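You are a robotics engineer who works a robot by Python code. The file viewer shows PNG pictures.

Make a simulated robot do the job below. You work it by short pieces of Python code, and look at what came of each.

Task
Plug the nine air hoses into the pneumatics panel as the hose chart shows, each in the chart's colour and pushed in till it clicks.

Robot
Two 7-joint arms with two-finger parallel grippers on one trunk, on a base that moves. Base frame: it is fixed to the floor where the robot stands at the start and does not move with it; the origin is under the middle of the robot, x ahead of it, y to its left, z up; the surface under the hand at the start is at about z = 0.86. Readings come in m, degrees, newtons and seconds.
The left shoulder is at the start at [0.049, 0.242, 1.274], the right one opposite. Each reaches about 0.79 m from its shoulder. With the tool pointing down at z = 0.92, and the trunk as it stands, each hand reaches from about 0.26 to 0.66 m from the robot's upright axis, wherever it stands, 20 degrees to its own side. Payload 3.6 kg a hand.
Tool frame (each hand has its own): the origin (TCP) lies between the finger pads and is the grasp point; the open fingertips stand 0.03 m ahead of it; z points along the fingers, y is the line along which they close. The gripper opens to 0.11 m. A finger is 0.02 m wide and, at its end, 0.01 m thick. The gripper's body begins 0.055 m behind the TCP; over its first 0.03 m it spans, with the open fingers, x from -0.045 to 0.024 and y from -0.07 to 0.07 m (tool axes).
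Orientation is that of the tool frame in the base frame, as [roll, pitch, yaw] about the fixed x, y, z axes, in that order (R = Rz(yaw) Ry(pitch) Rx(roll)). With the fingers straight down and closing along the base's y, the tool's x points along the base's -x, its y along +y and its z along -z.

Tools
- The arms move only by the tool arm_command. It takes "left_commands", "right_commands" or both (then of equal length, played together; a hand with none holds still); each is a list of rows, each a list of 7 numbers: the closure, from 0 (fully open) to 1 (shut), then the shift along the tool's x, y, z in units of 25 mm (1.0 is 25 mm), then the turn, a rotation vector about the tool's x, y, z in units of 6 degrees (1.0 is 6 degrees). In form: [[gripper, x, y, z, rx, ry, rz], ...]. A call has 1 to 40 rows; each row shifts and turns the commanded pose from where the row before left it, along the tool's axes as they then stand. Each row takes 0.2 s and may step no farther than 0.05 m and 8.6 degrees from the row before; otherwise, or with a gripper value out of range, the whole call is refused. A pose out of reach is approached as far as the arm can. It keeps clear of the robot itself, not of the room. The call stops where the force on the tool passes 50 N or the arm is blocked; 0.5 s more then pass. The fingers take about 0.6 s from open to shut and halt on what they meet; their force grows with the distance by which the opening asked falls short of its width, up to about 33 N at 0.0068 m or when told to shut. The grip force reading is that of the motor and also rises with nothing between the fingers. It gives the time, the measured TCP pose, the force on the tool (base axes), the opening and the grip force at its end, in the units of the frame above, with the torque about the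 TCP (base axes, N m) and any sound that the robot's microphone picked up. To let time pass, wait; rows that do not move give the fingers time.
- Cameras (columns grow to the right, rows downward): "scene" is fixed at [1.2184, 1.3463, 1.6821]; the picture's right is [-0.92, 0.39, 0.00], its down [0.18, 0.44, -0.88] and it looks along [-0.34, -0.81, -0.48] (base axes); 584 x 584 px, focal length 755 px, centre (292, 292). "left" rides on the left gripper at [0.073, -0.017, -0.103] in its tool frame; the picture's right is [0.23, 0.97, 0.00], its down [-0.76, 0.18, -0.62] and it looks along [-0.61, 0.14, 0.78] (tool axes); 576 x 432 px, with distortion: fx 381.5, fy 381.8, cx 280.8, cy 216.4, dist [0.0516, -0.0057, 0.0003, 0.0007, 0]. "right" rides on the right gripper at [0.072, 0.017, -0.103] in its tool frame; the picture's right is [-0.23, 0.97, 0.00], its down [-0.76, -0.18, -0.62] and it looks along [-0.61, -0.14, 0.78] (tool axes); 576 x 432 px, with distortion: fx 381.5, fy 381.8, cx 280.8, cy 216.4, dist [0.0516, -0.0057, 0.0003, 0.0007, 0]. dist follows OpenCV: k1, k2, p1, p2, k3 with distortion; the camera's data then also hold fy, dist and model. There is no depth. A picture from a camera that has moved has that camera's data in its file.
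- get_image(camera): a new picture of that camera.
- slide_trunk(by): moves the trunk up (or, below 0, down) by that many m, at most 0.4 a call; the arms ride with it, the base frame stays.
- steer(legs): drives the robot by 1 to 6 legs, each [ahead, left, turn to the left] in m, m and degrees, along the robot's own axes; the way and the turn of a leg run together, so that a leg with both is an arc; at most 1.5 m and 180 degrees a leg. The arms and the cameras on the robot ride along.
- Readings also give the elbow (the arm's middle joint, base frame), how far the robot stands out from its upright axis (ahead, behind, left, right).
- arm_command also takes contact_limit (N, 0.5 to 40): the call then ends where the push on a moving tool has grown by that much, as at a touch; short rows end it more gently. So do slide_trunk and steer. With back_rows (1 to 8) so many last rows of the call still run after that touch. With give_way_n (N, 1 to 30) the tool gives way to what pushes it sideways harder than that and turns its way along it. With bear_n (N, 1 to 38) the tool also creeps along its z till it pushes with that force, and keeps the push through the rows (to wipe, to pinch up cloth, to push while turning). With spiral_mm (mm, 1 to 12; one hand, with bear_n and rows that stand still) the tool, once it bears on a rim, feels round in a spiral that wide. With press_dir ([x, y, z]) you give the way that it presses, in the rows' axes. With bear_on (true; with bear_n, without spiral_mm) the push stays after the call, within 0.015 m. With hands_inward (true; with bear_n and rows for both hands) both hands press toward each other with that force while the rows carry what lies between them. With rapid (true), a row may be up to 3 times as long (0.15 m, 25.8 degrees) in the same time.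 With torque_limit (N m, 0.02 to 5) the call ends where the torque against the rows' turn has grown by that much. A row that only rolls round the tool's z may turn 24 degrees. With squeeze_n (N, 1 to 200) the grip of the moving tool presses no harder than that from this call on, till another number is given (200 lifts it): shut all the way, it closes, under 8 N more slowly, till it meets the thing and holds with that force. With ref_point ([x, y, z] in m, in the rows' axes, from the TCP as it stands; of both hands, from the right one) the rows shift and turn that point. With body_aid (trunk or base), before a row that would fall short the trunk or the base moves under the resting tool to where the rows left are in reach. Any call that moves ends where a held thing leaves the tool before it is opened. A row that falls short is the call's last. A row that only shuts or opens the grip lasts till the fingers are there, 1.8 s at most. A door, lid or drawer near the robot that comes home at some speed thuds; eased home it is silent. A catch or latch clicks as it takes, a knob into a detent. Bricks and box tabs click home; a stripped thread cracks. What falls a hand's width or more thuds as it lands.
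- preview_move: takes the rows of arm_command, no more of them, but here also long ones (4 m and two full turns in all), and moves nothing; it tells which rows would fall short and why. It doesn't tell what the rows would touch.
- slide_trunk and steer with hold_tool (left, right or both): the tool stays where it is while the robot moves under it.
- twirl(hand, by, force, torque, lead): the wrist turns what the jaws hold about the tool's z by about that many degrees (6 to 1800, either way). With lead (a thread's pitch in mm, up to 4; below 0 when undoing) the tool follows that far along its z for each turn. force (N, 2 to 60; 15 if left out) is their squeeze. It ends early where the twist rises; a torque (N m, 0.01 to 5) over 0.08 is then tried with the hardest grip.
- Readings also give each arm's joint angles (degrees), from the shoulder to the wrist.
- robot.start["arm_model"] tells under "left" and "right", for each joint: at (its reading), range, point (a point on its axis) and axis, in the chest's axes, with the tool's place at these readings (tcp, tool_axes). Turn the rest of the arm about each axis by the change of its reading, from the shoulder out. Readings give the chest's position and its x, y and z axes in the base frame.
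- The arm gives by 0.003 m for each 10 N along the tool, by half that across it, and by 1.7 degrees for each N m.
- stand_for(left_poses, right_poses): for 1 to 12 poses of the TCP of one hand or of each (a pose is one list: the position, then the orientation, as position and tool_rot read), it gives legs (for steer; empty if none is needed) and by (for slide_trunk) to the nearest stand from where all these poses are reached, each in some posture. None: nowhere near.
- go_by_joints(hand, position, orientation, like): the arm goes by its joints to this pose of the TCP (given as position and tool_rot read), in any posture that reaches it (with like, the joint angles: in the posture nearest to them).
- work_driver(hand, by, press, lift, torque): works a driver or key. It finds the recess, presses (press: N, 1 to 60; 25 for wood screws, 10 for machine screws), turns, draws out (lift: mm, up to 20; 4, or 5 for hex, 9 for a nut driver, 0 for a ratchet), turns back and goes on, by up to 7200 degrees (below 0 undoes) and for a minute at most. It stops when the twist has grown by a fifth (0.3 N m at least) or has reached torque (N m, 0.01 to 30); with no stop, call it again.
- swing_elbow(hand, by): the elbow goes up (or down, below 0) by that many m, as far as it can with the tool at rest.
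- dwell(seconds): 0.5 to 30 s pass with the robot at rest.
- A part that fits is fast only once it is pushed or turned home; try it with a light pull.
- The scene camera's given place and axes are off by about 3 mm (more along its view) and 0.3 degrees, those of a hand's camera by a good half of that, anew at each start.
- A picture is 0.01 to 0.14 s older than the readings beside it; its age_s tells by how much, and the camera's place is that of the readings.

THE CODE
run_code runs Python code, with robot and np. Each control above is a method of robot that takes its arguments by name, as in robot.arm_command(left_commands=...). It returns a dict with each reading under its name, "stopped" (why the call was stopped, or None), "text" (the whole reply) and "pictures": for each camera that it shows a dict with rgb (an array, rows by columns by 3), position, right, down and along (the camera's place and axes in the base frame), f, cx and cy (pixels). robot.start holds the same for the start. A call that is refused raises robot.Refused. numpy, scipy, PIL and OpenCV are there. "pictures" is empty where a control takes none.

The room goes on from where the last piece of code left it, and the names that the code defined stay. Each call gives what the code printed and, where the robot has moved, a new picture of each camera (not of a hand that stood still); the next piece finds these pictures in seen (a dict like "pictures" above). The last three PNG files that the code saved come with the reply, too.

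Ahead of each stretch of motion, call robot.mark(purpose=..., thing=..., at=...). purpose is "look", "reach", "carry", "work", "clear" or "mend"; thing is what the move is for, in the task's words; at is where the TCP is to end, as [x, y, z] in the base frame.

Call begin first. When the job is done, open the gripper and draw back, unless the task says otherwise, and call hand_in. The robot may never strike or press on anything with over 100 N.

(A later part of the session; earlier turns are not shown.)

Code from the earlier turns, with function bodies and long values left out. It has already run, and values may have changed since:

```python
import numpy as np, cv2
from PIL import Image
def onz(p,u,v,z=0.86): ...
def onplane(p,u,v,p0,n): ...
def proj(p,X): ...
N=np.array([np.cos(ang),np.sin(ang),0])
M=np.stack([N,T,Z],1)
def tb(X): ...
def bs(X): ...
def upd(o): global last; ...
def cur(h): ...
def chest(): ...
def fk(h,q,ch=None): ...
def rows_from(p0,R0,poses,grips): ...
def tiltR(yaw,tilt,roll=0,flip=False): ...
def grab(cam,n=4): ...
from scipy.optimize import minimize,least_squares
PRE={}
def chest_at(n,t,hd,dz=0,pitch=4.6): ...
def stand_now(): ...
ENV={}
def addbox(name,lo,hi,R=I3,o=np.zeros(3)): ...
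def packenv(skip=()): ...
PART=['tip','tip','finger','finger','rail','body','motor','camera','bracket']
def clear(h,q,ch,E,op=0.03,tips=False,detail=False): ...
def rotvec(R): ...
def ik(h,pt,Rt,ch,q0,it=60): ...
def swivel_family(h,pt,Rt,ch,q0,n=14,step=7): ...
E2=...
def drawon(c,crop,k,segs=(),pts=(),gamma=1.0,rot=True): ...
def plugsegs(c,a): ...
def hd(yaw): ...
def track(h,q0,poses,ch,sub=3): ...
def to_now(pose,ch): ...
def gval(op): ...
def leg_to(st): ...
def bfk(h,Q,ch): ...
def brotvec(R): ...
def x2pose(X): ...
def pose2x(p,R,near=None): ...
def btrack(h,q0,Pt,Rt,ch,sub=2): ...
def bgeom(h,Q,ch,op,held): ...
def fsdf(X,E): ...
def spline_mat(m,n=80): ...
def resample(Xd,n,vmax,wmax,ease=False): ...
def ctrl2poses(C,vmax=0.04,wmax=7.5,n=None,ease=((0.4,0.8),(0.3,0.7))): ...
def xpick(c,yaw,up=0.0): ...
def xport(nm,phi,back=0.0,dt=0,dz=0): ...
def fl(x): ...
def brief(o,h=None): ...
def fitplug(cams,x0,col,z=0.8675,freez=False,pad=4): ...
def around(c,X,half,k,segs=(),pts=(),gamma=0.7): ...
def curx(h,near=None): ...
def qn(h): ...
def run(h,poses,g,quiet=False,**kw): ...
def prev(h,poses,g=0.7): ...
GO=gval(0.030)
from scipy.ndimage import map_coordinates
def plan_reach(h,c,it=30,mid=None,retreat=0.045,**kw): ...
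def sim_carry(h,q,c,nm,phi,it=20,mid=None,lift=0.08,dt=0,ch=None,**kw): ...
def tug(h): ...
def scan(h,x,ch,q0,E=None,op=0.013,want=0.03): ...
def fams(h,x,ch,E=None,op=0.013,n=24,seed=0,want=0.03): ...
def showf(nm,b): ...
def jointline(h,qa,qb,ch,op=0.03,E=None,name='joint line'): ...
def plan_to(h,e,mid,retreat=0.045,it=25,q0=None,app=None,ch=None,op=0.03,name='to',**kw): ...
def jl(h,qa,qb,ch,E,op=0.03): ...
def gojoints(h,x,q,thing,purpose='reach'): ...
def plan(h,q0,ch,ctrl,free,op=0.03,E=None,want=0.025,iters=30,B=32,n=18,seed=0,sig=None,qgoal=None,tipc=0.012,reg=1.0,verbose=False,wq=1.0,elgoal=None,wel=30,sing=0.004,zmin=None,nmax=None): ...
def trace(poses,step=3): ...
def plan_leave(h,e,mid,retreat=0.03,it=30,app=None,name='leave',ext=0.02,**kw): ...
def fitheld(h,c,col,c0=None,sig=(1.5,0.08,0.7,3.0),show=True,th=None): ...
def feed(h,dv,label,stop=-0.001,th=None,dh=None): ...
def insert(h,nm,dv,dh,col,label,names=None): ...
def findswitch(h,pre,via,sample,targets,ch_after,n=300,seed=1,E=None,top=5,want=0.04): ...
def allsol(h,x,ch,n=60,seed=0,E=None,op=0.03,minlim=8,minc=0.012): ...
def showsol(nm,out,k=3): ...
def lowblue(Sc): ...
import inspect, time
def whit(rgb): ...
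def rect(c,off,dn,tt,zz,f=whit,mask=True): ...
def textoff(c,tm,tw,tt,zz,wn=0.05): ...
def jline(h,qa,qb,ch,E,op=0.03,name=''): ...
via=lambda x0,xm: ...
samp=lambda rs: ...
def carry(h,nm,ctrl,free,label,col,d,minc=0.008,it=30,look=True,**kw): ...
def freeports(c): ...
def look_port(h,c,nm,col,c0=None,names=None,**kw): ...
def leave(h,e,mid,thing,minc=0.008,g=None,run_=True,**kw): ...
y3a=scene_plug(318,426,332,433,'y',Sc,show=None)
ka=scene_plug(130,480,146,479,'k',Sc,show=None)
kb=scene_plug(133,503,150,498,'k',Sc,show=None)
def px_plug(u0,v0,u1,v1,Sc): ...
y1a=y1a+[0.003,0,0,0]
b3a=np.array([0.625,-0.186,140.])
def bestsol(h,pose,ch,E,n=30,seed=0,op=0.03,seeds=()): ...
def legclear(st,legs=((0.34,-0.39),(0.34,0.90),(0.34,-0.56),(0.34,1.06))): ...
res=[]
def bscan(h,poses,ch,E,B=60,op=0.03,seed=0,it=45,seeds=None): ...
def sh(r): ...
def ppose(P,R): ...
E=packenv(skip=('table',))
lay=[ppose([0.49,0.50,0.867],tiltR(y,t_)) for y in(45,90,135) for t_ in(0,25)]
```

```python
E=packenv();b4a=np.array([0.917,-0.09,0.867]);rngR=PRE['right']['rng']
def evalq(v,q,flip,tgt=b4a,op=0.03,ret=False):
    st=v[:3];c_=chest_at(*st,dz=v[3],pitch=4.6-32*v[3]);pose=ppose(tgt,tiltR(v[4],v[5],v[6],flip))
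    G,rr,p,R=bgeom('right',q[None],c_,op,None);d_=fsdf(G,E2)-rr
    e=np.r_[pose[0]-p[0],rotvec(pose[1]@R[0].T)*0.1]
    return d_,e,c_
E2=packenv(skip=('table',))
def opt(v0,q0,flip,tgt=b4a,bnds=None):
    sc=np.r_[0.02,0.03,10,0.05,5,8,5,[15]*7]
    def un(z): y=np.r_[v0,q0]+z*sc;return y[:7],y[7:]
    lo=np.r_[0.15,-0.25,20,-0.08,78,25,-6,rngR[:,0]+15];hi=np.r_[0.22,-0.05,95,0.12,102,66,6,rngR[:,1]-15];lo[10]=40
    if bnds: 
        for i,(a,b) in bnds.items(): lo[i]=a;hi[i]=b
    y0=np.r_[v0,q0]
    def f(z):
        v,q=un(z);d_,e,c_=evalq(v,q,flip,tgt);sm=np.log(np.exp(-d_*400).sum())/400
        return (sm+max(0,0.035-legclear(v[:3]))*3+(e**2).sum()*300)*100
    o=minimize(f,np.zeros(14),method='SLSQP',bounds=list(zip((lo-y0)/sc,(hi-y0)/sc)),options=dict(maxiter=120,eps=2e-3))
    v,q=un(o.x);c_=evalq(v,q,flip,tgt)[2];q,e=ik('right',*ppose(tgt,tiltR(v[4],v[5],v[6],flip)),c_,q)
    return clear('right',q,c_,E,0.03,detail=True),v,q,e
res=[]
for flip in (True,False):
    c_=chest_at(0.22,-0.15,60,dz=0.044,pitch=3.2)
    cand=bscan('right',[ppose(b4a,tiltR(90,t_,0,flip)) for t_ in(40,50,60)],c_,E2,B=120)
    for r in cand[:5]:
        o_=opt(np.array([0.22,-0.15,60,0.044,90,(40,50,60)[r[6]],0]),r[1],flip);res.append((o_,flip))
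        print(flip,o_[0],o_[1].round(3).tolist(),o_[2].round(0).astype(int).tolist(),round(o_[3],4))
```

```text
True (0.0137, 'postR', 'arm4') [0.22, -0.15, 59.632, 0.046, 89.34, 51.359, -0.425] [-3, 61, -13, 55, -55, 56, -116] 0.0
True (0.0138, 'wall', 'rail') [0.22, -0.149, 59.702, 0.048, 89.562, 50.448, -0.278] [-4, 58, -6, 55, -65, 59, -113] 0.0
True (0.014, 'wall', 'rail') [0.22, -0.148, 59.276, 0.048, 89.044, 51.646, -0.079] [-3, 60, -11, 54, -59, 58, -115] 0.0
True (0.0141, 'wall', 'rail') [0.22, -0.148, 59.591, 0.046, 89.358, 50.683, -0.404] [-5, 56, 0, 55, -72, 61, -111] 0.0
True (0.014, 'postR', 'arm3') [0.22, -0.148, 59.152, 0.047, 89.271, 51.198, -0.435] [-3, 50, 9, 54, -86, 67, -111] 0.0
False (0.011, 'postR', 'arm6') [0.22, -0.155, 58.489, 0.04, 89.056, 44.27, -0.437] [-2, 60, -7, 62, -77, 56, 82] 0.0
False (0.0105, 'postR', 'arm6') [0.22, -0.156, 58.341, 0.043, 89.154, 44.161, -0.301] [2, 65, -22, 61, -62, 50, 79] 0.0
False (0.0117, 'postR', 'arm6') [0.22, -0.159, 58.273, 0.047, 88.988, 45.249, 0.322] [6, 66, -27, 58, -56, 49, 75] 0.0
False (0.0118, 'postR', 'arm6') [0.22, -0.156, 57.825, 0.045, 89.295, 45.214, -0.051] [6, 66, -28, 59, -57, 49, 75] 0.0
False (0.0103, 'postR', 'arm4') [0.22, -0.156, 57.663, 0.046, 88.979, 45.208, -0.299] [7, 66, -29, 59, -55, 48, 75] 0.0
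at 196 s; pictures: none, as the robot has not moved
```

```python
Sc=grab('scene',4)
for uv in ((57,12),(68,91),(119,18)): print('wall sign',tb(onplane(Sc,*uv,bs([0.98,0,0]),N)).round(3))
S4=(0.22,-0.148,59.5);ch4=chest_at(*S4,dz=0.044,pitch=3.2)
xg=np.array([0.917,-0.09,0.867,-90.5,-51,0]);print(np.abs(x2pose(xg)[1]-tiltR(89.5,51,0,True)).max())
E=packenv()
for qs_ in ([-3,61,-13,55,-55,56,-116],[-5,56,0,55,-72,61,-111],[2,65,-25,55,-40,54,-122]):
    qg=ik('right',*x2pose(xg),ch4,np.array(qs_,float))[0]
    up=np.array([xg,xg+[0,0,0.1,0,0,0],xg+[0,0,0.25,0,0,0],xg+[0,0,0.40,0,0,0],[0.88,-0.12,1.33,-90.5,-51,0],[0.80,-0.15,1.36,-90.5,-51,0]])
    ps=ctrl2poses(up);Q,er=track('right',qg,ps,ch4)
    print(qg.round(0),Q[-1].round(0),er.max());print([clear('right',q,ch4,packenv(skip=('table',)),0.03,detail=True) for q in Q[::2]])
    Q2,er=track('right',Q[-1],ps[::-1][1:]+[x2pose(xg)],ch4);print(' back',Q2[-1].round(0))
def arc(st0,st1,n=12):
    th=np.radians(st1[2]-st0[2]);dv=np.array(st1[:2])-st0[:2];out=[]
    for f in np.linspace(0,1,n+1):
        k=f if abs(th)<1e-4 else np.sin(f*th/2)/np.sin(th/2);a=(f-1)*th/2
        out.append((*(np.array(st0[:2])+k*np.array([[np.cos(a),-np.sin(a)],[np.sin(a),np.cos(a)]])@dv),st0[2]+f*np.degrees(th)))
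    return out
print([(np.round(s,2).tolist(),round(legclear(s),3)) for s in arc(stand_now(),S4,8)])
print('R now',qn('right').round(0),curx('right').round(2))
```

```text
wall sign [0.98  0.516 1.524]
wall sign [0.98  0.516 1.413]
wall sign [ 0.98  -0.11   1.423]
1.1102230246251565e-16
[  -3.   62.  -13.   55.  -55.   56. -115.] [-61.  67. 113. 108. -95. 112. -60.] 3.310047754556824e-05
[(0.0135, 'wall', 'rail'), (0.0134, 'wall', 'rail'), (0.0135, 'wall', 'rail'), (0.0135, 'wall', 'rail'), (0.0146, 'wall', 'rail'), (0.0247, 'wall', 'rail'), (0.0624, 'wall', 'arm5'), (0.1054, 'sign', 'arm11')]
 back [  -2.   63.  -17.   55.  -50.   55. -117.]
[  -4.   56.   -0.   55.  -72.   62. -111.] [ -50.   68.  106.  108. -101.  118.  -61.] 3.0232323471618987e-06
[(0.0135, 'wall', 'rail'), (0.0135, 'wall', 'rail'), (0.0135, 'wall', 'rail'), (0.0135, 'wall', 'rail'), (0.0146, 'wall', 'rail'), (0.0247, 'wall', 'rail'), (0.0628, 'wall', 'arm5'), (0.095, 'sign', 'arm11')]
 back [  -4.   57.   -3.   55.  -68.   60. -112.]
[   1.   66.  -26.   55.  -41.   53. -120.] [ 47. 144. -51. 108. -26.  71. -90.] 0.0002236557309055145
[(0.0132, 'postR', 'arm4'), (0.0129, 'postR', 'arm4'), (0.0054, 'postR', 'arm4'), (0.0123, 'postR', 'arm4'), (0.0146, 'wall', 'rail'), (0.0247, 'wall', 'rail'), (0.0652, 'wall', 'rail'), (0.1201, 'wall', 'rail')]
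 back [  32.   74.  -82.   55.    0.   51. -139.]
[([0.18, 0.33, -23.8], np.float64(0.326)), ([0.15, 0.28, -13.39], np.float64(0.364)), ([0.12, 0.22, -2.97], np.float64(0.336)), ([0.11, 0.15, 7.44], np.float64(0.286)), ([0.11, 0.09, 17.85], np.float64(0.236)), ([0.12, 0.02, 28.26], np.float64(0.19)), ([0.14, -0.04, 38.67], np.float64(0.149)), ([0.18, -0.1, 49.09], np.float64(0.104)), ([0.22, -0.15, 59.5], np.float64(0.045))]
R now [ 106.   73.  -78.  136. -139.  112. -149.] [  0.45  -0.11   1.25 -29.92  35.1    0.16]
at 196 s; pictures: none, as the robot has not moved
```

```python
addbox('wallsign',[0.975,-0.13,1.40],[0.99,0.53,1.54]);E=packenv()
xpre=np.array([0.80,-0.15,1.36,-90.5,-51,0]);qpre=ik('right',*x2pose(xpre),ch4,np.array([-50,68,106,108,-101,118,-61.]))[0]
ch=chest();cl,P_=jline('right',qn('right'),qpre,ch,E,name='R')
print('elbow',[tb(fk('right',qn('right')+(qpre-qn('right'))*f,ch)[2][3]).round(2).tolist() for f in(0,.25,.5,.75,1)])
e=np.array([0.60,0.60,1.12,-15,33,15])
leave('left',e,[[0.69,0.33,1.01,-8,33,35]],'',run_=False,it=25,want=0.035)
qL=track('left',qn('left'),leave.poses,ch)[0][-1]
for s in arc(stand_now(),S4,8):
    c_=chest_at(*s,dz=0.044,pitch=3.2);print(np.round(s,2),clear('left',qL,c_,E,detail=True),clear('right',qpre,c_,E,detail=True))
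```

```text
R clear (0.227, 'chart', 'finger') @ 1 tipclear 0.2 @ 0 body 0.174 dq 184.0
[[0.45, -0.11, 1.25], [0.45, -0.1, 1.25], [0.45, -0.1, 1.25], [0.44, -0.11, 1.26], [0.43, -0.13, 1.26], [0.41, -0.15, 1.27], [0.38, -0.17, 1.27], [0.35, -0.2, 1.28], [0.31, -0.22, 1.3], [0.28, -0.23, 1.32], [0.24, -0.24, 1.36]]
elbow [[0.11, -0.22, 1.35], [0.11, -0.22, 1.29], [0.06, -0.2, 1.24], [-0.0, -0.18, 1.23], [-0.07, -0.15, 1.27]]
leave: n=16 err=0.0253 clear=(0.0245, 'plV2B', 'finger')@0 body=0.159 lim=3(j4) step=11 q6min=30 q=[ 62. 128. -78. 141.  99. -36.  39.] el=[0.29 0.84 1.41]
[[  0.74    0.16    0.96    0.176  33.203  44.716]
 [  0.729   0.172   0.972   0.176  33.203  44.716]
 [  0.723   0.376   1.015 -31.187  19.413  55.966]
 [  0.6     0.6     1.12  -15.     33.     15.   ]]
[(0, 0.0241, 'plV2B')]
NOT RUN
[  0.18   0.33 -23.8 ] (0.207, 'cyls', 'finger') (0.3665, 'supL', 'arm16')
[  0.15   0.28 -13.39] (0.2714, 'table', 'finger') (0.3777, 'supL', 'arm16')
[ 0.12  0.22 -2.97] (0.2714, 'table', 'finger') (0.3882, 'supL', 'arm16')
[0.11 0.15 7.44] (0.2714, 'table', 'finger') (0.3794, 'supR', 'arm16')
[ 0.11  0.09 17.85] (0.2845, 'table', 'finger') (0.3193, 'plate', 'finger')
[ 0.12  0.02 28.26] (0.3176, 'table', 'finger') (0.2504, 'plate', 'finger')
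[ 0.14 -0.04 38.67] (0.3508, 'table', 'finger') (0.1912, 'plate', 'finger')
[ 0.18 -0.1  49.09] (0.3841, 'table', 'finger') (0.1448, 'sign', 'arm11')
[ 0.22 -0.15 59.5 ] (0.4117, 'table', 'finger') (0.0936, 'sign', 'arm11')
at 196 s; pictures: none, as the robot has not moved
```

```python
e=np.array([0.67,0.56,1.01,-10,33,18])
leave('left',e,[[0.70,0.33,0.99,-5,33,35]],'',run_=False,it=25,want=0.035,sig=[0.015,0.03,0.015,6,5,6])
ps=leave.poses;Q,er=track('left',qn('left'),ps,ch);qL=Q[-1]
okc=min(clear('left',qL,chest_at(*s,dz=0.044,pitch=3.2),E).min() for s in arc(stand_now(),S4,8));print(okc)
if er.max()<0.002 and okc>0.05 and Q[:,3].max()<135 and prev('left',ps):
    robot.mark(purpose='clear',thing='yellow air hose plug',at=fl(ps[-1][0]))
    o=upd(robot.arm_command(left_commands=[[gval(0.026),0,0,0,0,0,0]]+rows_from(*cur('left'),ps,[gval(0.026)]*2+[GO]*(len(ps)-2))));brief(o,'left')
    if not o['stopped']:
        xn=pose2x(*to_now(x2pose(xpre),ch4),near=-170)
        o=gojoints('right',xn,qpre,'blue air hose behind the panel')
        print(qn('right').round(0),qpre.round(0))
        if not o['stopped'] and np.abs(qn('right')-qpre).max()<15:
            robot.mark(purpose='reach',thing='blue air hose behind the panel',at=fl(x2pose(xpre)[0]))
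            o=upd(robot.steer(legs=[leg_to(S4)]));brief(o,'right');print(o['text'][:300])
```

```text
leave: n=14 err=0.0000 clear=(0.0245, 'plV2B', 'finger')@0 body=0.146 lim=11(j4) step=8 q6min=30 q=[ 33. 103. -68. 133.  41. -30.  96.] el=[0.43 0.83 1.36]
[[  0.74    0.16    0.96    0.176  33.203  44.716]
 [  0.729   0.172   0.972   0.176  33.203  44.716]
 [  0.701   0.331   0.989  -5.207  33.108  35.034]
 [  0.67    0.56    1.01  -10.     33.     18.   ]]
[(0, 0.0241, 'plV2B')]
NOT RUN
0.1378045426257174
left x [  0.6706   0.5628   1.0082 -10.0907  33.0787  18.3536] F [ 0.6  0.2 -0.4] op 0.0304 grip 0.0 q [33.0, 102.7, -69.2, 131.9, 39.3, -28.6, 95.5]
t 199.8 stopped: None stand [  0.182   0.334 -23.8  ] chest z 1.3207
right x [   0.243    -0.2398    1.3615 -173.4225  -50.8       0.0632] F [-0.6 -0.4  0.2] op 0.1099 grip 0.0 q [69.0, 130.4, -48.5, 107.3, -55.6, 81.7, -69.5]
t 202.1 stopped: None stand [  0.182   0.334 -23.8  ] chest z 1.3181
[ 69. 130. -48. 107. -56.  82. -70.] [ -50.   68.  106.  108. -101.  118.  -61.]
at 202 s; pictures: scene, right, left
```

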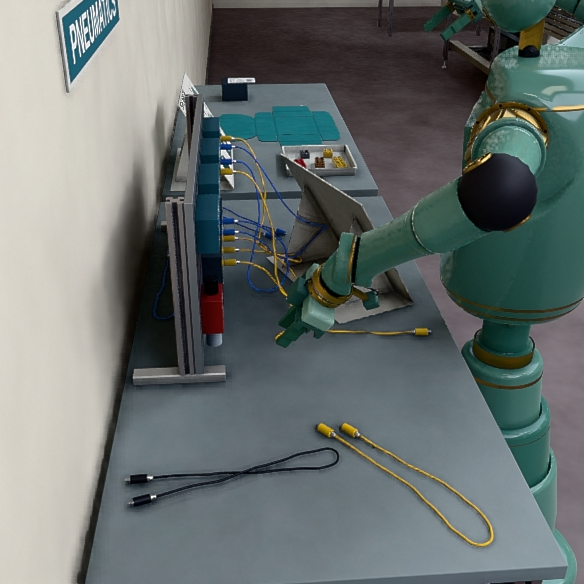

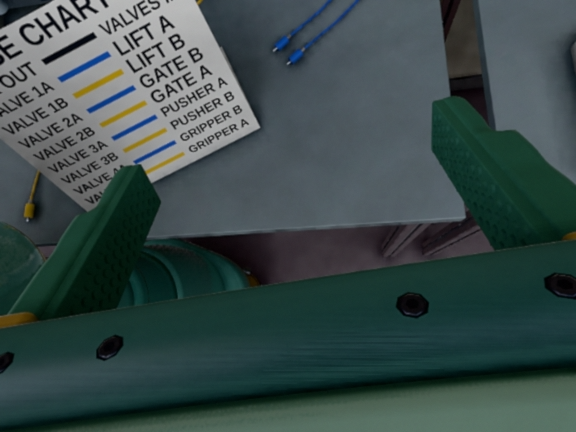

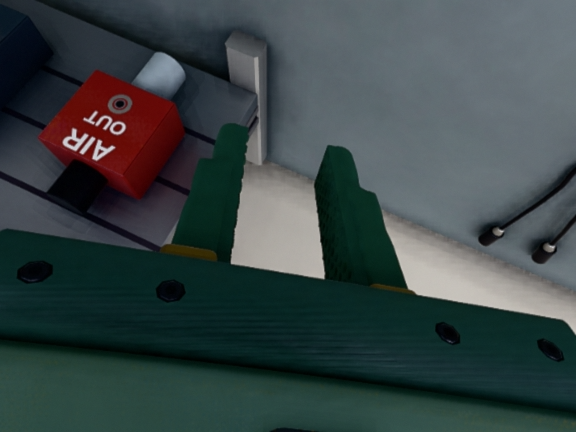

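```python
print(o['text'][:400])
E2=packenv(skip=('table',));q0=qn('right')
qg=ik('right',*x2pose(xg),ch4,np.array([-3,61,-13,55,-55,56,-116.]))[0]
for q in swivel_family('right',*x2pose(xg),ch4,qg,n=12,step=12): print(q.round(0),clear('right',q,ch4,E2,0.03,detail=True),tb(fk('right',q,ch4)[2][3]).round(2))
dn=np.array([xpre,[0.88,-0.12,1.33,-90.5,-51,0],xg+[0,0,0.40,0,0,0],xg+[0,0,0.25,0,0,0],xg+[0,0,0.1,0,0,0],xg])
Q,er=track('right',q0,ctrl2poses(dn),ch4)
for q in Q: print(q.round(0),clear('right',q,ch4,E2,0.03,detail=True),tb(fk('right',q,ch4)[2][3]).round(2))
```

```text
time: 202.1
left_position: [0.801, 0.3417, 1.0315]
left_tool_rot: [-158.4, 31.1, 163.4]
left_contact_force: [0.7, -0.5, 0.5]
left_torque: [0.0, -0.02, -0.03]
left_opening: 0.0304
left_grip_force: 0.0
left_joint angles: [33.1, 102.9, -69.1, 132.2, 39.4, -28.6, 95.5]
left_elbow: [0.6639, 0.6561, 1.3598]
right_position: [0.1337, -0.2988, 1.3805]
right_tool_rot: [-179.9, -50.8, -11.6]
right_contact_fo
[  53.   73. -114.   55.   17.   54. -149.] (-0.013, 'plate', 'arm9') [ 0.74 -0.31  1.23]
[  47.   74. -106.   55.   12.   53. -146.] (-0.0082, 'plate', 'arm9') [ 0.74 -0.31  1.23]
[  41.   74.  -97.   55.    8.   52. -143.] (-0.0038, 'plate', 'arm9') [ 0.74 -0.32  1.23]
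[  35.   74.  -88.   55.    3.   51. -141.] (0.0004, 'plate', 'arm9') [ 0.74 -0.33  1.22]
[  29.   74.  -79.   55.   -2.   51. -138.] (0.0043, 'postR', 'arm4') [ 0.73 -0.33  1.22]
[  24.   74.  -70.   55.   -7.   50. -136.] (0.0054, 'postR', 'arm4') [ 0.73 -0.33  1.21]
[  18.   73.  -61.   55.  -12.   50. -133.] (0.0066, 'postR', 'arm4') [ 0.73 -0.34  1.21]
[  13.   72.  -53.   55.  -18.   50. -130.] (0.0079, 'postR', 'arm4') [ 0.72 -0.34  1.2 ]
[   9.   70.  -44.   55.  -25.   51. -127.] (0.0093, 'postR', 'arm4') [ 0.72 -0.35  1.2 ]
[   5.   69.  -36.   55.  -31.   51. -124.] (0.0107, 'postR', 'arm4') [ 0.71 -0.35  1.19]
[   1.   67.  -28.   55.  -39.   52. -121.] (0.0121, 'postR', 'arm4') [ 0.71 -0.35  1.18]
[  -1.   64.  -21.   55.  -47.   54. -118.] (0.0134, 'postR', 'arm4') [ 0.7  -0.36  1.17]
[  -3.   62.  -13.   55.  -55.   56. -115.] (0.0135, 'wall', 'rail') [ 0.69 -0.36  1.16]
[  -4.   59.   -6.   55.  -64.   59. -113.] (0.0135, 'wall', 'rail') [ 0.69 -0.36  1.15]
[  -4.   56.    0.   55.  -73.   62. -111.] (0.0135, 'wall', 'rail') [ 0.68 -0.36  1.14]
[  -4.   53.    6.   55.  -81.   66. -110.] (0.0135, 'wall', 'rail') [ 0.67 -0.35  1.13]
[  -3.   49.   13.   55.  -90.   70. -110.] (0.0135, 'wall', 'rail') [ 0.66 -0.35  1.12]
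[  -2.   46.   18.   55.  -99.   74. -110.] (0.0135, 'wall', 'rail') [ 0.66 -0.34  1.11]
[  -0.   43.   24.   55. -108.   79. -111.] (0.0107, 'plate', 'arm7') [ 0.65 -0.33  1.1 ]
[   2.   40.   30.   55. -116.   83. -113.] (0.006, 'plate', 'arm7') [ 0.64 -0.32  1.09]
[   4.   37.   35.   55. -125.   88. -115.] (0.0006, 'plate', 'arm7') [ 0.64 -0.31  1.08]
[   7.   34.   41.   55. -133.   93. -118.] (-0.0051, 'plate', 'arm7') [ 0.64 -0.29  1.07]
[  10.   32.   46.   55. -142.   97. -121.] (-0.0111, 'plate', 'arm7') [ 0.63 -0.28  1.07]
[  13.   29.   51.   55. -150.  102. -125.] (-0.0173, 'plate', 'arm7') [ 0.63 -0.27  1.06]
[  16.   27.   57.   55. -159.  106. -128.] (-0.0234, 'plate', 'arm7') [ 0.63 -0.25  1.06]
[ 68. 128. -49. 106. -56.  80. -70.] (0.1167, 'wall', 'rail') [ 0.6  -0.49  1.41]
[ 66. 124. -50. 101. -57.  79. -71.] (0.09, 'wall', 'rail') [ 0.62 -0.48  1.41]
[ 64. 119. -51.  96. -59.  78. -73.] (0.0595, 'wall', 'rail') [ 0.65 -0.46  1.4 ]
[ 62. 114. -53.  92. -59.  75. -75.] (0.0358, 'wall', 'rail') [ 0.66 -0.45  1.39]
[ 63. 111. -58.  91. -58.  71. -77.] (0.0228, 'wall', 'rail') [ 0.68 -0.44  1.38]
[ 64. 110. -65.  91. -55.  65. -79.] (0.0168, 'wall', 'rail') [ 0.68 -0.44  1.37]
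[ 65. 108. -72.  91. -51.  60. -83.] (0.0143, 'wall', 'rail') [ 0.69 -0.43  1.36]
[ 66. 106. -79.  90. -47.  55. -87.] (0.0135, 'wall', 'rail') [ 0.69 -0.43  1.35]
[ 67. 104. -86.  89. -41.  51. -93.] (0.0135, 'wall', 'rail') [ 0.7  -0.42  1.34]
[  68.  101.  -93.   86.  -34.   47. -100.] (0.0135, 'wall', 'rail') [ 0.71 -0.41  1.33]
[  69.   98. -100.   83.  -25.   45. -109.] (0.0135, 'wall', 'rail') [ 0.72 -0.4   1.32]
[  68.   93. -107.   78.  -14.   44. -120.] (0.0126, 'postR', 'arm4') [ 0.73 -0.38  1.31]
[  65.   87. -111.   72.   -1.   45. -131.] (0.0073, 'postR', 'arm4') [ 0.74 -0.36  1.29]
[  59.   81. -113.   65.    9.   48. -141.] (0.003, 'postR', 'arm4') [ 0.74 -0.33  1.27]
[  54.   76. -113.   58.   14.   52. -146.] (-0.0068, 'plate', 'arm9') [ 0.74 -0.32  1.24]
[  52.   73. -113.   55.   16.   54. -148.] (-0.0119, 'plate', 'arm9') [ 0.74 -0.31  1.23]
at 202 s; pictures: none, as the robot has not moved
```

```python
psd=ctrl2poses(dn)
for q in swivel_family('right',*x2pose(xpre),ch4,q0,n=24,step=11)[::2]:
    Q,er=track('right',q,psd,ch4);cl=[clear('right',q_,ch4,E2,0.03,detail=True) for q_ in Q]
    print(q.round(0).astype(int),tb(fk('right',q,ch4)[2][3]).round(3),'->',Q[-1].round(0).astype(int),min(cl),'step',np.abs(np.diff(Q,axis=0)).max().round(0),'q2',Q[:,1].max().round(0))
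```

```text
[ 48 144 -51 108 -28  71 -89] [ 0.548 -0.466  1.5  ] -> [  33   74  -84   55    1   51 -140] (0.0021, 'plate', 'arm9') step 7.0 q2 141.0
[ 58 137 -49 108 -42  75 -78] [ 0.565 -0.487  1.457] -> [  42   74  -99   55    9   52 -144] (-0.0048, 'plate', 'arm9') step 9.0 q2 135.0
[ 69 131 -49 108 -55  81 -69] [ 0.587 -0.498  1.41 ] -> [  52   73 -113   55   16   54 -148] (-0.0119, 'plate', 'arm9') step 12.0 q2 128.0
[ 82 124 -51 108 -69  89 -63] [ 0.61  -0.496  1.366] -> [  60   72 -126   55   23   56 -152] (-0.0201, 'plate', 'arm9') step 17.0 q2 122.0
[ 96 119 -56 108 -80  98 -60] [ 0.633 -0.486  1.328] -> [  67   70 -141   55   32   59 -157] (-0.0305, 'plate', 'arm9') step 24.0 q2 117.0
[111 115 -63 108 -90 108 -60] [ 0.653 -0.47   1.298] -> [  68   70 -141   55   32   59 -157] (-0.0305, 'plate', 'arm9') step 26.0 q2 113.0
[127 112 -72 108 -99 116 -60] [ 0.669 -0.452  1.275] -> [  67   70 -141   55   32   59 -157] (-0.0305, 'plate', 'arm9') step 40.0 q2 111.0
[ 142  111  -82  108 -108  125  -62] [ 0.683 -0.433  1.258] -> [ 168  142 -145   71 -113   82 -106] (-0.0164, 'postR', 'arm1') step 15.0 q2 142.0
[ 157  110  -91  108 -117  133  -65] [ 0.695 -0.414  1.244] -> [ 168  143 -144   72 -113   82 -106] (-0.0176, 'postR', 'arm1') step 7.0 q2 143.0
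[ 168  111  -99  108 -124  141  -69] [ 0.704 -0.398  1.236] -> [ 168  142 -145   71 -113   82 -106] (-0.0164, 'postR', 'arm1') step 8.0 q2 142.0
at 202 s; pictures: none, as the robot has not moved
```

```python
q0=qn('right')
def descent(v,q0,tgt,n=20,swing=None,ret=False):
    st=(v[0],v[1],v[2]);c_=chest_at(*st,dz=0.044,pitch=3.2)
    x0=pose2x(*fk('right',q0,c_)[:2],near=-90);g=np.array([*tgt,v[3],v[4],0])
    C=np.array([x0,v[5:11],v[11:17],v[17:23],g+[0,0,0.035,0,0,0],g])
    Xd=spline_mat(len(C),60)@C;cs=resample(Xd,n,0.04,7.5);X=np.stack([np.interp(np.linspace(0,cs[-1],n+1)[1:],cs,Xd[:,k]) for k in range(6)],1)
    Pt,Rt=x2pose(X);Q=btrack('right',q0,Pt[None],Rt[None],c_,sub=2)[0]
    G,rr,p,R=bgeom('right',Q,c_,0.03,None);cl=(fsdf(G,E2).reshape(n,-1)-rr).min(1);tc=fsdf(p+R[:,:,2]*0.03,E2)-0.027
    mg=np.minimum(Q-rngR[:,0],rngR[:,1]-Q);mg[:,3]=np.minimum(mg[:,3],Q[:,3]-22);err=np.linalg.norm(p-Pt,axis=1)
    stp=np.abs(np.diff(np.vstack([q0,Q]),axis=0))/(cs[-1]/n)
    cost=cs[-1]*0.3+(np.maximum(0.025-np.minimum(cl,tc),0)**2).sum()*2e4+np.maximum(0.014-cl.min(),0)*1500+(np.maximum(13-mg,0)**2).sum()*0.03+np.maximum(err-0.003,0).sum()*300+(np.maximum(stp-10,0)**2).sum()*0.03
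    cost+=max(0,0.035-legclear(st))*1000+max(0,v[0]-0.22)*2000+max(0,abs(v[3]+90)-12)*2+max(0,0.04-clear('right',q0,c_,E2).min())*300
    return (cost,C,Q,cl,st) if ret else cost
def cma(f,v0,sc,iters=60,B=40,seed=0):
    rs=np.random.RandomState(seed);D=len(v0);mu=np.zeros(D);Cv=np.eye(D);best=(f(v0),v0)
    for it in range(iters):
        V=mu+rs.randn(B,D)@np.linalg.cholesky(Cv).T;V[0]=mu;c=np.array([f(v0+v*sc) for v in V]);o=np.argsort(c)[:B//4]
        if c[o[0]]<best[0]: best=(c[o[0]],v0+V[o[0]]*sc)
        w=np.log(len(o)+.5)-np.log(np.arange(1,len(o)+1));w/=w.sum();Y=V[o]-mu;mu=mu+w@Y;Cv=0.85*Cv+0.15*(Y.T*w)@Y+1e-7*np.eye(D)
    return best
t0=time.time();bb=[]
for st in ((0.22,-0.148,59.5),(0.22,-0.14,45)):
    v0=np.r_[st,-90,-51,[0.88,-0.12,1.33,-90,-51,0],[0.915,-0.09,1.2,-90,-51,0],[0.917,-0.09,1.05,-90,-51,0]]
    sc=np.r_[0.003,0.01,5,3,4,[0.02,0.03,0.02,8,8,8],[0.004,0.02,0.02,4,6,4],[0.003,0.02,0.02,3,5,3]]
    b=cma(lambda v:descent(v,q0,b4a),v0,sc,iters=35,B=28);c,C,Q,cl,st_=descent(b[1],q0,b4a,ret=True);bb.append(b)
    print(round(c,1),np.round(st_,3),legclear(st_),Q[-1].round(0),cl.round(3),time.time()-t0);print(C.round(3))
```

```text
19.2 [ 0.217 -0.134 48.583] 0.05726961165104814 [  26.   54.  -36.   44.  -63.   63. -117.] [0.138 0.118 0.098 0.079 0.063 0.049 0.039 0.032 0.027 0.019 0.02  0.019 0.018 0.017 0.017 0.017 0.016 0.015 0.015 0.014] 40.25456500053406
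[[   0.786   -0.246    1.363 -101.258  -50.847    0.03 ]
 [   0.878   -0.131    1.357  -86.816  -53.375  -20.617]
 [   0.909   -0.062    1.241  -87.697  -44.056   -0.535]
 [   0.904   -0.074    0.995  -87.498  -51.723    3.277]
 [   0.917   -0.09     0.902  -90.762  -52.525    0.   ]
 [   0.917   -0.09     0.867  -90.762  -52.525    0.   ]]
21.7 [ 0.215 -0.146 50.868] 0.047152149478310125 [  25.   57.  -39.   45.  -56.   60. -118.] [0.134 0.118 0.102 0.085 0.066 0.053 0.04  0.031 0.025 0.02  0.019 0.017 0.017 0.016 0.016 0.016 0.015 0.015 0.015 0.015] 80.2488145828247
[[  0.789  -0.236   1.363 -98.974 -50.847   0.03 ]
 [  0.863  -0.098   1.354 -90.378 -53.409  -2.838]
 [  0.913  -0.069   1.215 -88.631 -48.168  -0.754]
 [  0.909  -0.066   1.035 -88.504 -47.167   1.224]
 [  0.917  -0.09    0.902 -90.479 -52.564   0.   ]
 [  0.917  -0.09    0.867 -90.479 -52.564   0.   ]]
at 202 s; pictures: none, as the robot has not moved
```

```python
vD=bb[0][1].copy();S4=(0.217,-0.134,48.6);E=packenv()
cc_=[(min(clear('left',qn('left'),chest_at(*s,dz=0.044,pitch=3.2),E).min(),clear('right',qn('right'),chest_at(*s,dz=0.044,pitch=3.2),E).min()),legclear(s)) for s in arc(stand_now(),S4,8)];print(np.round(cc_,3).tolist())
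if np.min(cc_)>0.04:
    robot.mark(purpose='reach',thing='blue air hose behind the panel',at=fl(fk('right',qn('right'),chest_at(*S4,dz=0.044,pitch=3.2))[0]))
    o=upd(robot.steer(legs=[leg_to(S4)]));brief(o,'right')
    Rc=grab('right',4);Sc=grab('scene',4)
    def boxsegs(k):
        c,R,h_=ENV[k];V=[c+R@(h_*np.array(s)) for s in [(-1,-1,-1),(1,-1,-1),(1,1,-1),(-1,1,-1),(-1,-1,1),(1,-1,1),(1,1,1),(-1,1,1)]]
        return [[bs(V[a]+(V[b]-V[a])*f) for f in np.linspace(0,1,8)] for a,b in((0,1),(1,2),(2,3),(3,0),(4,5),(5,6),(6,7),(7,4),(0,4),(1,5),(2,6),(3,7))]
    Image.fromarray(drawon(Rc,(0,0,576,330),2.5,boxsegs('postR')+boxsegs('footR')+plugsegs(bs(b4a),hd(-90)),gamma=0.6)).save('a.png')
```

```text
[[0.14, 0.326], [0.159, 0.366], [0.159, 0.334], [0.159, 0.283], [0.159, 0.233], [0.16, 0.185], [0.182, 0.142], [0.183, 0.104], [0.155, 0.057]]
right x [   0.7833   -0.254     1.3623 -101.4225  -50.8       0.0632] F [-0.8  0.7  0.3] op 0.1099 grip 0.1 q [69.0, 130.3, -48.4, 107.2, -55.6, 81.7, -69.4]
t 206.2 stopped: None stand [ 0.218 -0.134 48.1  ] chest z 1.3181
  >> cut short: leg 1
at 206 s; pictures: scene, right, left, a.png
```

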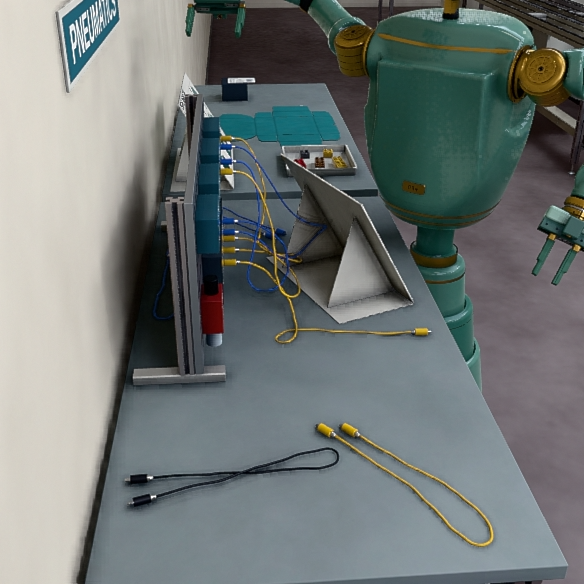

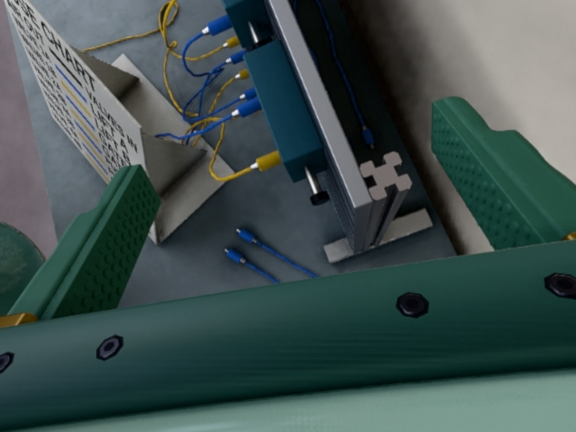

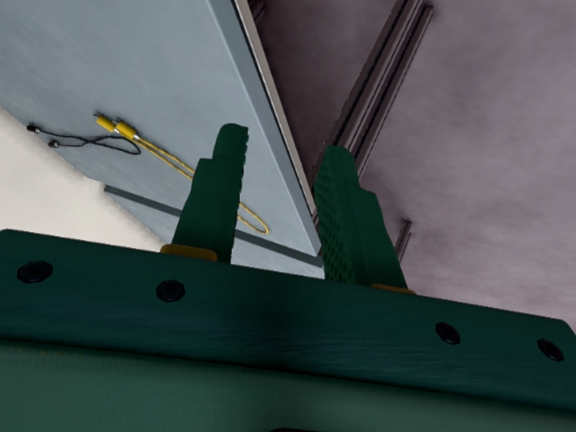

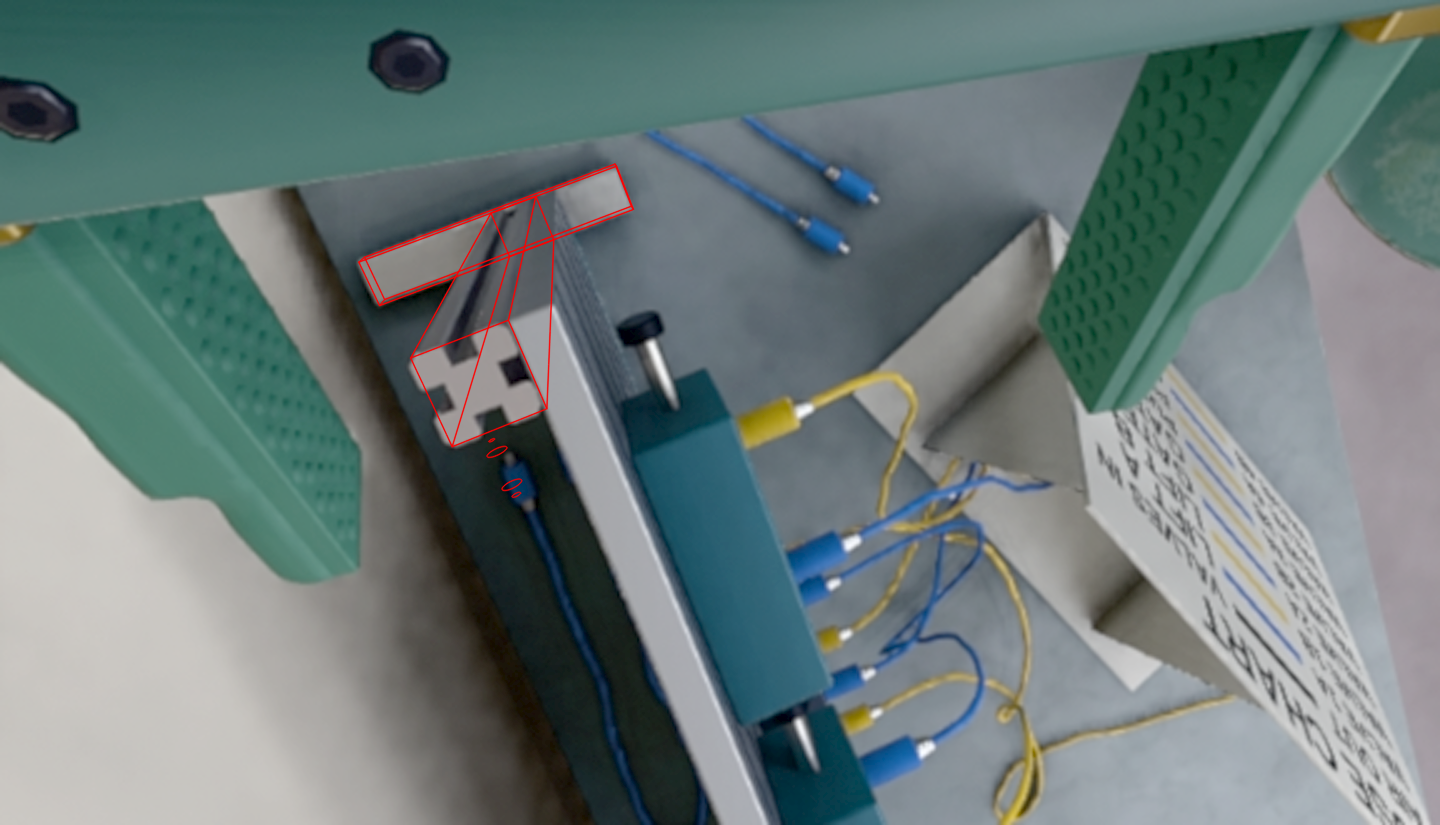

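```python
print([l for l in o['text'].split('\n') if not l.startswith(('left_','right_'))])
print(px_plug(371.6,148,364.6,127,Rc))
b4=fitplug([Rc],px_plug(371.6,148,364.6,127,Rc)[:3],'b',z=0.8674);print(b4)
b3a=fitplug([Rc],px_plug(225,250,245,262,Rc)[:3],'b',z=0.8674);b3b=fitplug([Rc],px_plug(237,229,256,241,Rc)[:3],'b',z=0.8674);print(b3a,b3b)
# wall: floor junction in the scene picture
for uv in ((207,80),(209.5,45),(212,10)): print('wall foot',tb(onz(Sc,*uv,0.0)).round(3))
sg=[[bs([n_,t_,0.0]) for t_ in np.linspace(-6,-1.5,10)] for n_ in(0.97,0.99,1.01)]
Image.fromarray(np.hstack([drawon(Sc,(170,0,250,100),8,sg,gamma=0.5,rot=False),cv2.resize(around(Rc,bs([b4[0],b4[1],0.867]),50,8,plugsegs(bs([b4[0],b4[1],0.8674]),hd(b4[2])),gamma=0.45),(800,800))])).save('a.png')
Image.fromarray(drawon(Sc,(170,0,250,100),8,gamma=0.5,rot=False)).save('b.png')
```

```text
['time: 206.2', 'trunk travel left (down, up): [-0.431, 0.332]', 'robot x, y, heading: [0.1653, -0.1949, 30.0]', 'stands out: [0.367, 0.32, 0.62, 0.641]', 'chest position: [0.182, -0.1856, 1.3181]', 'chest axes: [[0.8608, 0.5059, -0.0557], [-0.5067, 0.8621, -0.0005], [0.0478, 0.0287, 0.9984]]', 'cut short: leg 1']
[  0.9116  -0.0783 -95.2378   0.8674]
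[  0.9119  -0.0763 -91.6785   0.8674]
[  0.6251  -0.1854 131.0256   0.8674] [  0.6561  -0.1608 129.1962   0.8674]
wall foot [ 0.974 -5.835  0.   ]
wall foot [ 0.98  -7.655  0.   ]
wall foot [  0.989 -10.481   0.   ]
at 206 s; pictures: a.png, b.png
```

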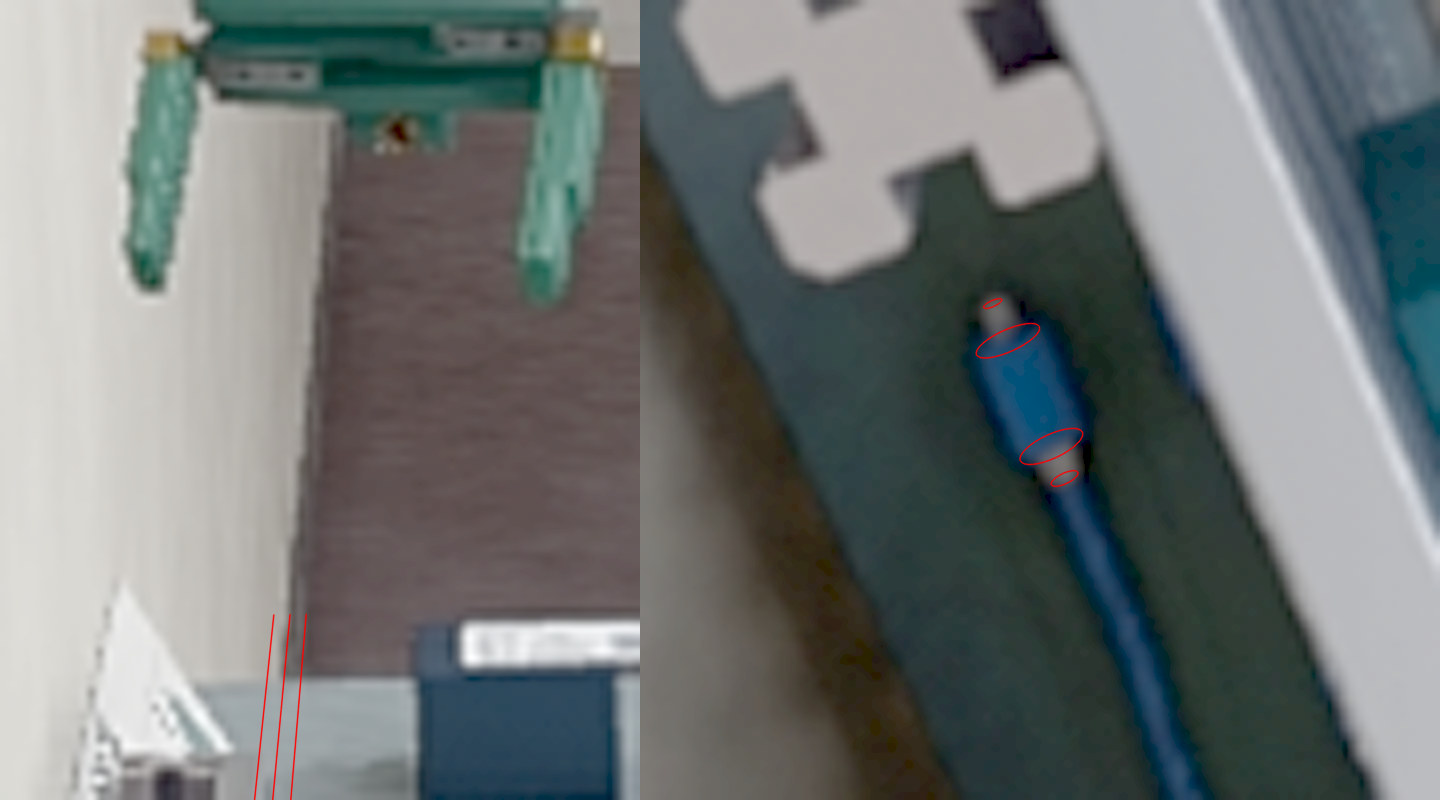

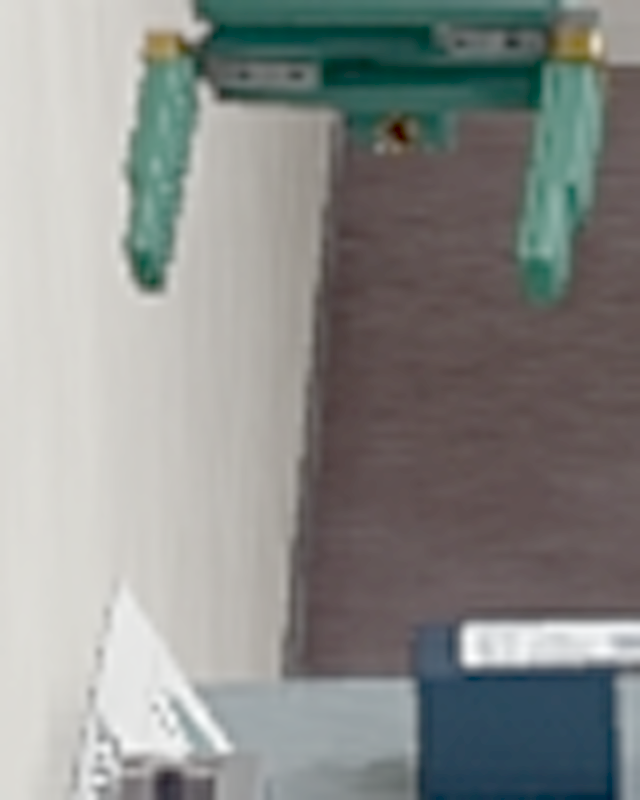

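```python
addbox('wall',[0.987,-3,0],[1.5,3,3]);E2=packenv(skip=('table',));ch=chest();q0=qn('right')
tgt=np.array([0.9125,-0.076,0.8685])
def desc2(v,q0,tgt,ret=False,n=20):
    x0=pose2x(*fk('right',q0,ch)[:2],near=-90);g=np.array([*tgt,v[0],v[1],0])
    C=np.array([x0,*v[2:].reshape(-1,6),g+[0,0,0.035,0,0,0],g])
    Xd=spline_mat(len(C),60)@C;cs=resample(Xd,n,0.04,7.5);X=np.stack([np.interp(np.linspace(0,cs[-1],n+1)[1:],cs,Xd[:,k]) for k in range(6)],1)
    Pt,Rt=x2pose(X);Q=btrack('right',q0,Pt[None],Rt[None],ch,sub=2)[0]
    G,rr,p,R=bgeom('right',Q,ch,0.03,None);cl=(fsdf(G,E2).reshape(n,-1)-rr).min(1);tc=fsdf(p+R[:,:,2]*0.03,E2)-0.027
    mg=np.minimum(Q-rngR[:,0],rngR[:,1]-Q);mg[:,3]=np.minimum(mg[:,3],Q[:,3]-22);err=np.linalg.norm(p-Pt,axis=1)
    stp=np.abs(np.diff(np.vstack([q0,Q]),axis=0))/(cs[-1]/n)
    cost=cs[-1]*0.3+(np.maximum(0.025-np.minimum(cl,tc),0)**2).sum()*2e4+np.maximum(0.014-cl.min(),0)*1500+(np.maximum(13-mg,0)**2).sum()*0.03+np.maximum(err-0.003,0).sum()*300+(np.maximum(stp-10,0)**2).sum()*0.03+max(0,abs(v[0]+91)-8)*2
    return (cost,C,Q,cl) if ret else cost
v0=np.r_[-90.7,-51,vD[5:]];sc=np.r_[2,2,[0.015,0.02,0.015,5,5,6],[0.003,0.015,0.015,3,4,3],[0.002,0.015,0.015,2,4,2]]
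b=cma(lambda v:desc2(v,q0,tgt),v0,sc,iters=45,B=28);c,CD,Q,cl=desc2(b[1],q0,tgt,ret=True);print(round(c,1),CD.round(3))
psd=ctrl2poses(CD,vmax=0.035,ease=((0.4,0.8),(0.25,0.5,0.8)));Q,er=track('right',q0,psd,ch)
for i,(q,p_) in enumerate(zip(Q,psd)): print(i,pose2x(*p_).round(3),q.round(0).astype(int),clear('right',q,ch,E2,0.03,detail=True))
print(prev('right',psd,gval(0.028)))
```

```text
28.6 [[   0.782   -0.253    1.363 -101.331  -50.939    0.017]
 [   0.903   -0.031    1.326  -95.278  -56.761  -34.639]
 [   0.908   -0.06     1.269  -85.042  -54.273   -1.324]
 [   0.888   -0.066    0.999  -82.798  -64.237    6.037]
 [   0.912   -0.076    0.904  -88.952  -58.142    0.   ]
 [   0.912   -0.076    0.868  -88.952  -58.142    0.   ]]
0 [   0.789   -0.241    1.361 -100.998  -51.252   -1.836] [ 69 129 -48 108 -56  79 -68] (0.1518, 'wall', 'rail')
1 [   0.802   -0.217    1.357 -100.3    -51.871   -5.441] [ 67 126 -46 109 -58  73 -66] (0.1426, 'wall', 'rail')
2 [  0.818  -0.188   1.351 -99.349 -52.63   -9.708] [ 65 121 -45 110 -61  66 -63] (0.1293, 'wall', 'rail')
3 [  0.835  -0.158   1.344 -98.289 -53.368 -13.628] [ 62 117 -42 110 -64  61 -60] (0.114, 'wall', 'rail')
4 [  0.851  -0.129   1.337 -97.074 -54.08  -17.056] [ 58 111 -39 109 -69  57 -58] (0.0981, 'wall', 'rail')
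5 [  0.868  -0.101   1.327 -95.625 -54.755 -19.708] [ 53 105 -35 107 -74  55 -57] (0.0812, 'wall', 'rail')
6 [  0.884  -0.074   1.314 -93.774 -55.376 -20.919] [ 50  97 -30 103 -80  57 -58] (0.0618, 'wallsign', 'rail')
7 [  0.899  -0.054   1.292 -91.183 -55.885 -18.775] [ 49  89 -28  97 -84  62 -63] (0.0427, 'wall', 'rail')
8 [  0.904  -0.051   1.26  -88.465 -56.248 -12.343] [ 48  85 -30  91 -80  66 -70] (0.0287, 'wall', 'rail')
9 [  0.903  -0.055   1.226 -86.667 -56.794  -6.599] [ 44  84 -31  87 -73  68 -76] (0.0231, 'wall', 'rail')
10 [  0.901  -0.058   1.193 -85.524 -57.589  -2.831] [ 40  83 -32  84 -68  68 -81] (0.0196, 'plate', 'rail')
11 [  0.899  -0.061   1.159 -84.788 -58.469  -0.272] [ 37  82 -33  81 -63  67 -86] (0.0186, 'wall', 'rail')
12 [  0.898  -0.063   1.125 -84.358 -59.335   1.464] [ 33  80 -34  79 -59  66 -91] (0.0182, 'wall', 'rail')
13 [  0.897  -0.064   1.092 -84.19  -60.113   2.578] [ 30  77 -35  76 -57  65 -95] (0.0183, 'wall', 'rail')
14 [  0.896  -0.065   1.058 -84.278 -60.72    3.177] [  28   74  -35   72  -56   65 -100] (0.0186, 'wall', 'rail')
15 [  0.897  -0.067   1.024 -84.65  -61.041   3.313] [  26   71  -35   68  -55   65 -104] (0.0184, 'wall', 'rail')
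16 [  0.899  -0.069   0.99  -85.364 -60.912   2.998] [  26   67  -36   63  -55   65 -109] (0.0177, 'wall', 'rail')
17 [  0.903  -0.071   0.956 -86.404 -60.305   2.26 ] [  26   63  -36   57  -56   65 -113] (0.0164, 'wall', 'rail')
18 [  0.907  -0.074   0.922 -87.635 -59.342   1.222] [  27   58  -37   50  -57   66 -117] (0.0147, 'wall', 'rail')
19 [  0.911  -0.075   0.894 -88.541 -58.534   0.393] [  29   54  -38   43  -58   67 -122] (0.0133, 'wall', 'rail')
20 [  0.912  -0.076   0.877 -88.896 -58.196   0.054] [  31   51  -39   36  -59   69 -126] (0.0114, 'postR', 'arm4')
21 [  0.912  -0.076   0.868 -88.952 -58.142  -0.   ] [  33   49  -39   32  -60   71 -129] (0.0082, 'plate', 'arm7')
True
at 206 s; pictures: scene
```

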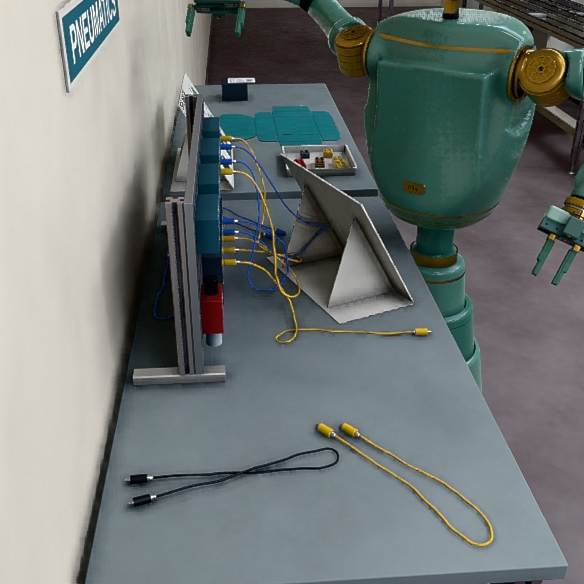

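```python
R0=Rc;g4=gval(0.028)
robot.mark(purpose='reach',thing='blue air hose behind the panel',at=fl(psd[-1][0]))
o=run('right',psd[:9],g4)
R1=grab('right',6)
def wallpatch(c,n_,tt,zz):
    TT,ZZ=np.meshgrid(tt,zz);uv=proj(c,np.stack([np.full(TT.size,n_),TT.ravel(),ZZ.ravel()],1)@M.T)
    f=c['rgb'].astype(float);g=np.log(f.sum(2)+10);ok=((f[...,0]>=f[...,1]*0.98)&(f.sum(2)>90)).astype(np.uint8);ok=cv2.erode(ok,np.ones((9,9)),borderValue=0).astype(float)
    return map_coordinates(g,[uv[:,1],uv[:,0]],order=1).reshape(TT.shape),(map_coordinates(ok,[uv[:,1],uv[:,0]],order=1,cval=0)>0.99).reshape(TT.shape).astype(float)
tw_=np.arange(-0.25,0.35,0.002);zw_=np.arange(1.35,0.85,-0.002)
def hp(v,m,s=14):
    G=lambda x,s:cv2.GaussianBlur(x,(0,0),s);return (G(v*m,1.5)/(G(m,1.5)+1e-6)-G(v*m,s)/(G(m,s)+1e-6))*m
for n_ in np.arange(0.96,1.031,0.005):
    (a,ma),(b_,mb)=wallpatch(R0,n_,tw_,zw_),wallpatch(R1,n_,tw_,zw_);m=ma*mb;A,B_=hp(a,m),hp(b_,m)
    print(round(n_,3),int(m.sum()),round((A*B_).sum()/np.sqrt((A*A).sum()*(B_*B_).sum()),3),end='; ')
(a,ma),(b_,mb)=wallpatch(R0,0.99,tw_,zw_),wallpatch(R1,0.99,tw_,zw_)
Image.fromarray(cv2.resize(np.clip(np.hstack([hp(a,ma),hp(b_,mb)])*2000+128,0,255).astype(np.uint8),None,fx=2,fy=2)).save('b.png')
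Image.fromarray(drawon(R1,(0,0,576,330),2.5,boxsegs('postR')+boxsegs('footR')+plugsegs(bs([b4[0],b4[1],0.8674]),hd(b4[2])),gamma=0.5)).save('a.png')
```

```text
right x [  0.9027  -0.0502   1.2604 -88.5452 -56.4728 -12.092 ] F [-0.3  0.4  0. ] op 0.028 grip 0.0 q [46.1, 84.9, -27.6, 91.1, -80.0, 66.7, -69.6]
t 208.5 stopped: None stand [ 0.218 -0.134 48.1  ] chest z 1.3173
code122:14: RuntimeWarning: invalid value encountered in scalar divide
  print(round(n_,3),int(m.sum()),round((A*B_).sum()/np.sqrt((A*A).sum()*(B_*B_).sum()),3),end='; ')
0.96 0 nan; 0.965 0 nan; 0.97 0 nan; 0.975 0 nan; 0.98 0 nan; 0.985 0 nan; 0.99 0 nan; 0.995 0 nan; 1.0 2 0.986; 1.005 18 -0.876; 1.01 52 -0.908; 1.015 106 -0.924; 1.02 188 -0.822; 1.025 288 -0.738; 1.03 409 -0.613;
at 208 s; pictures: scene, right, b.png, a.png
```

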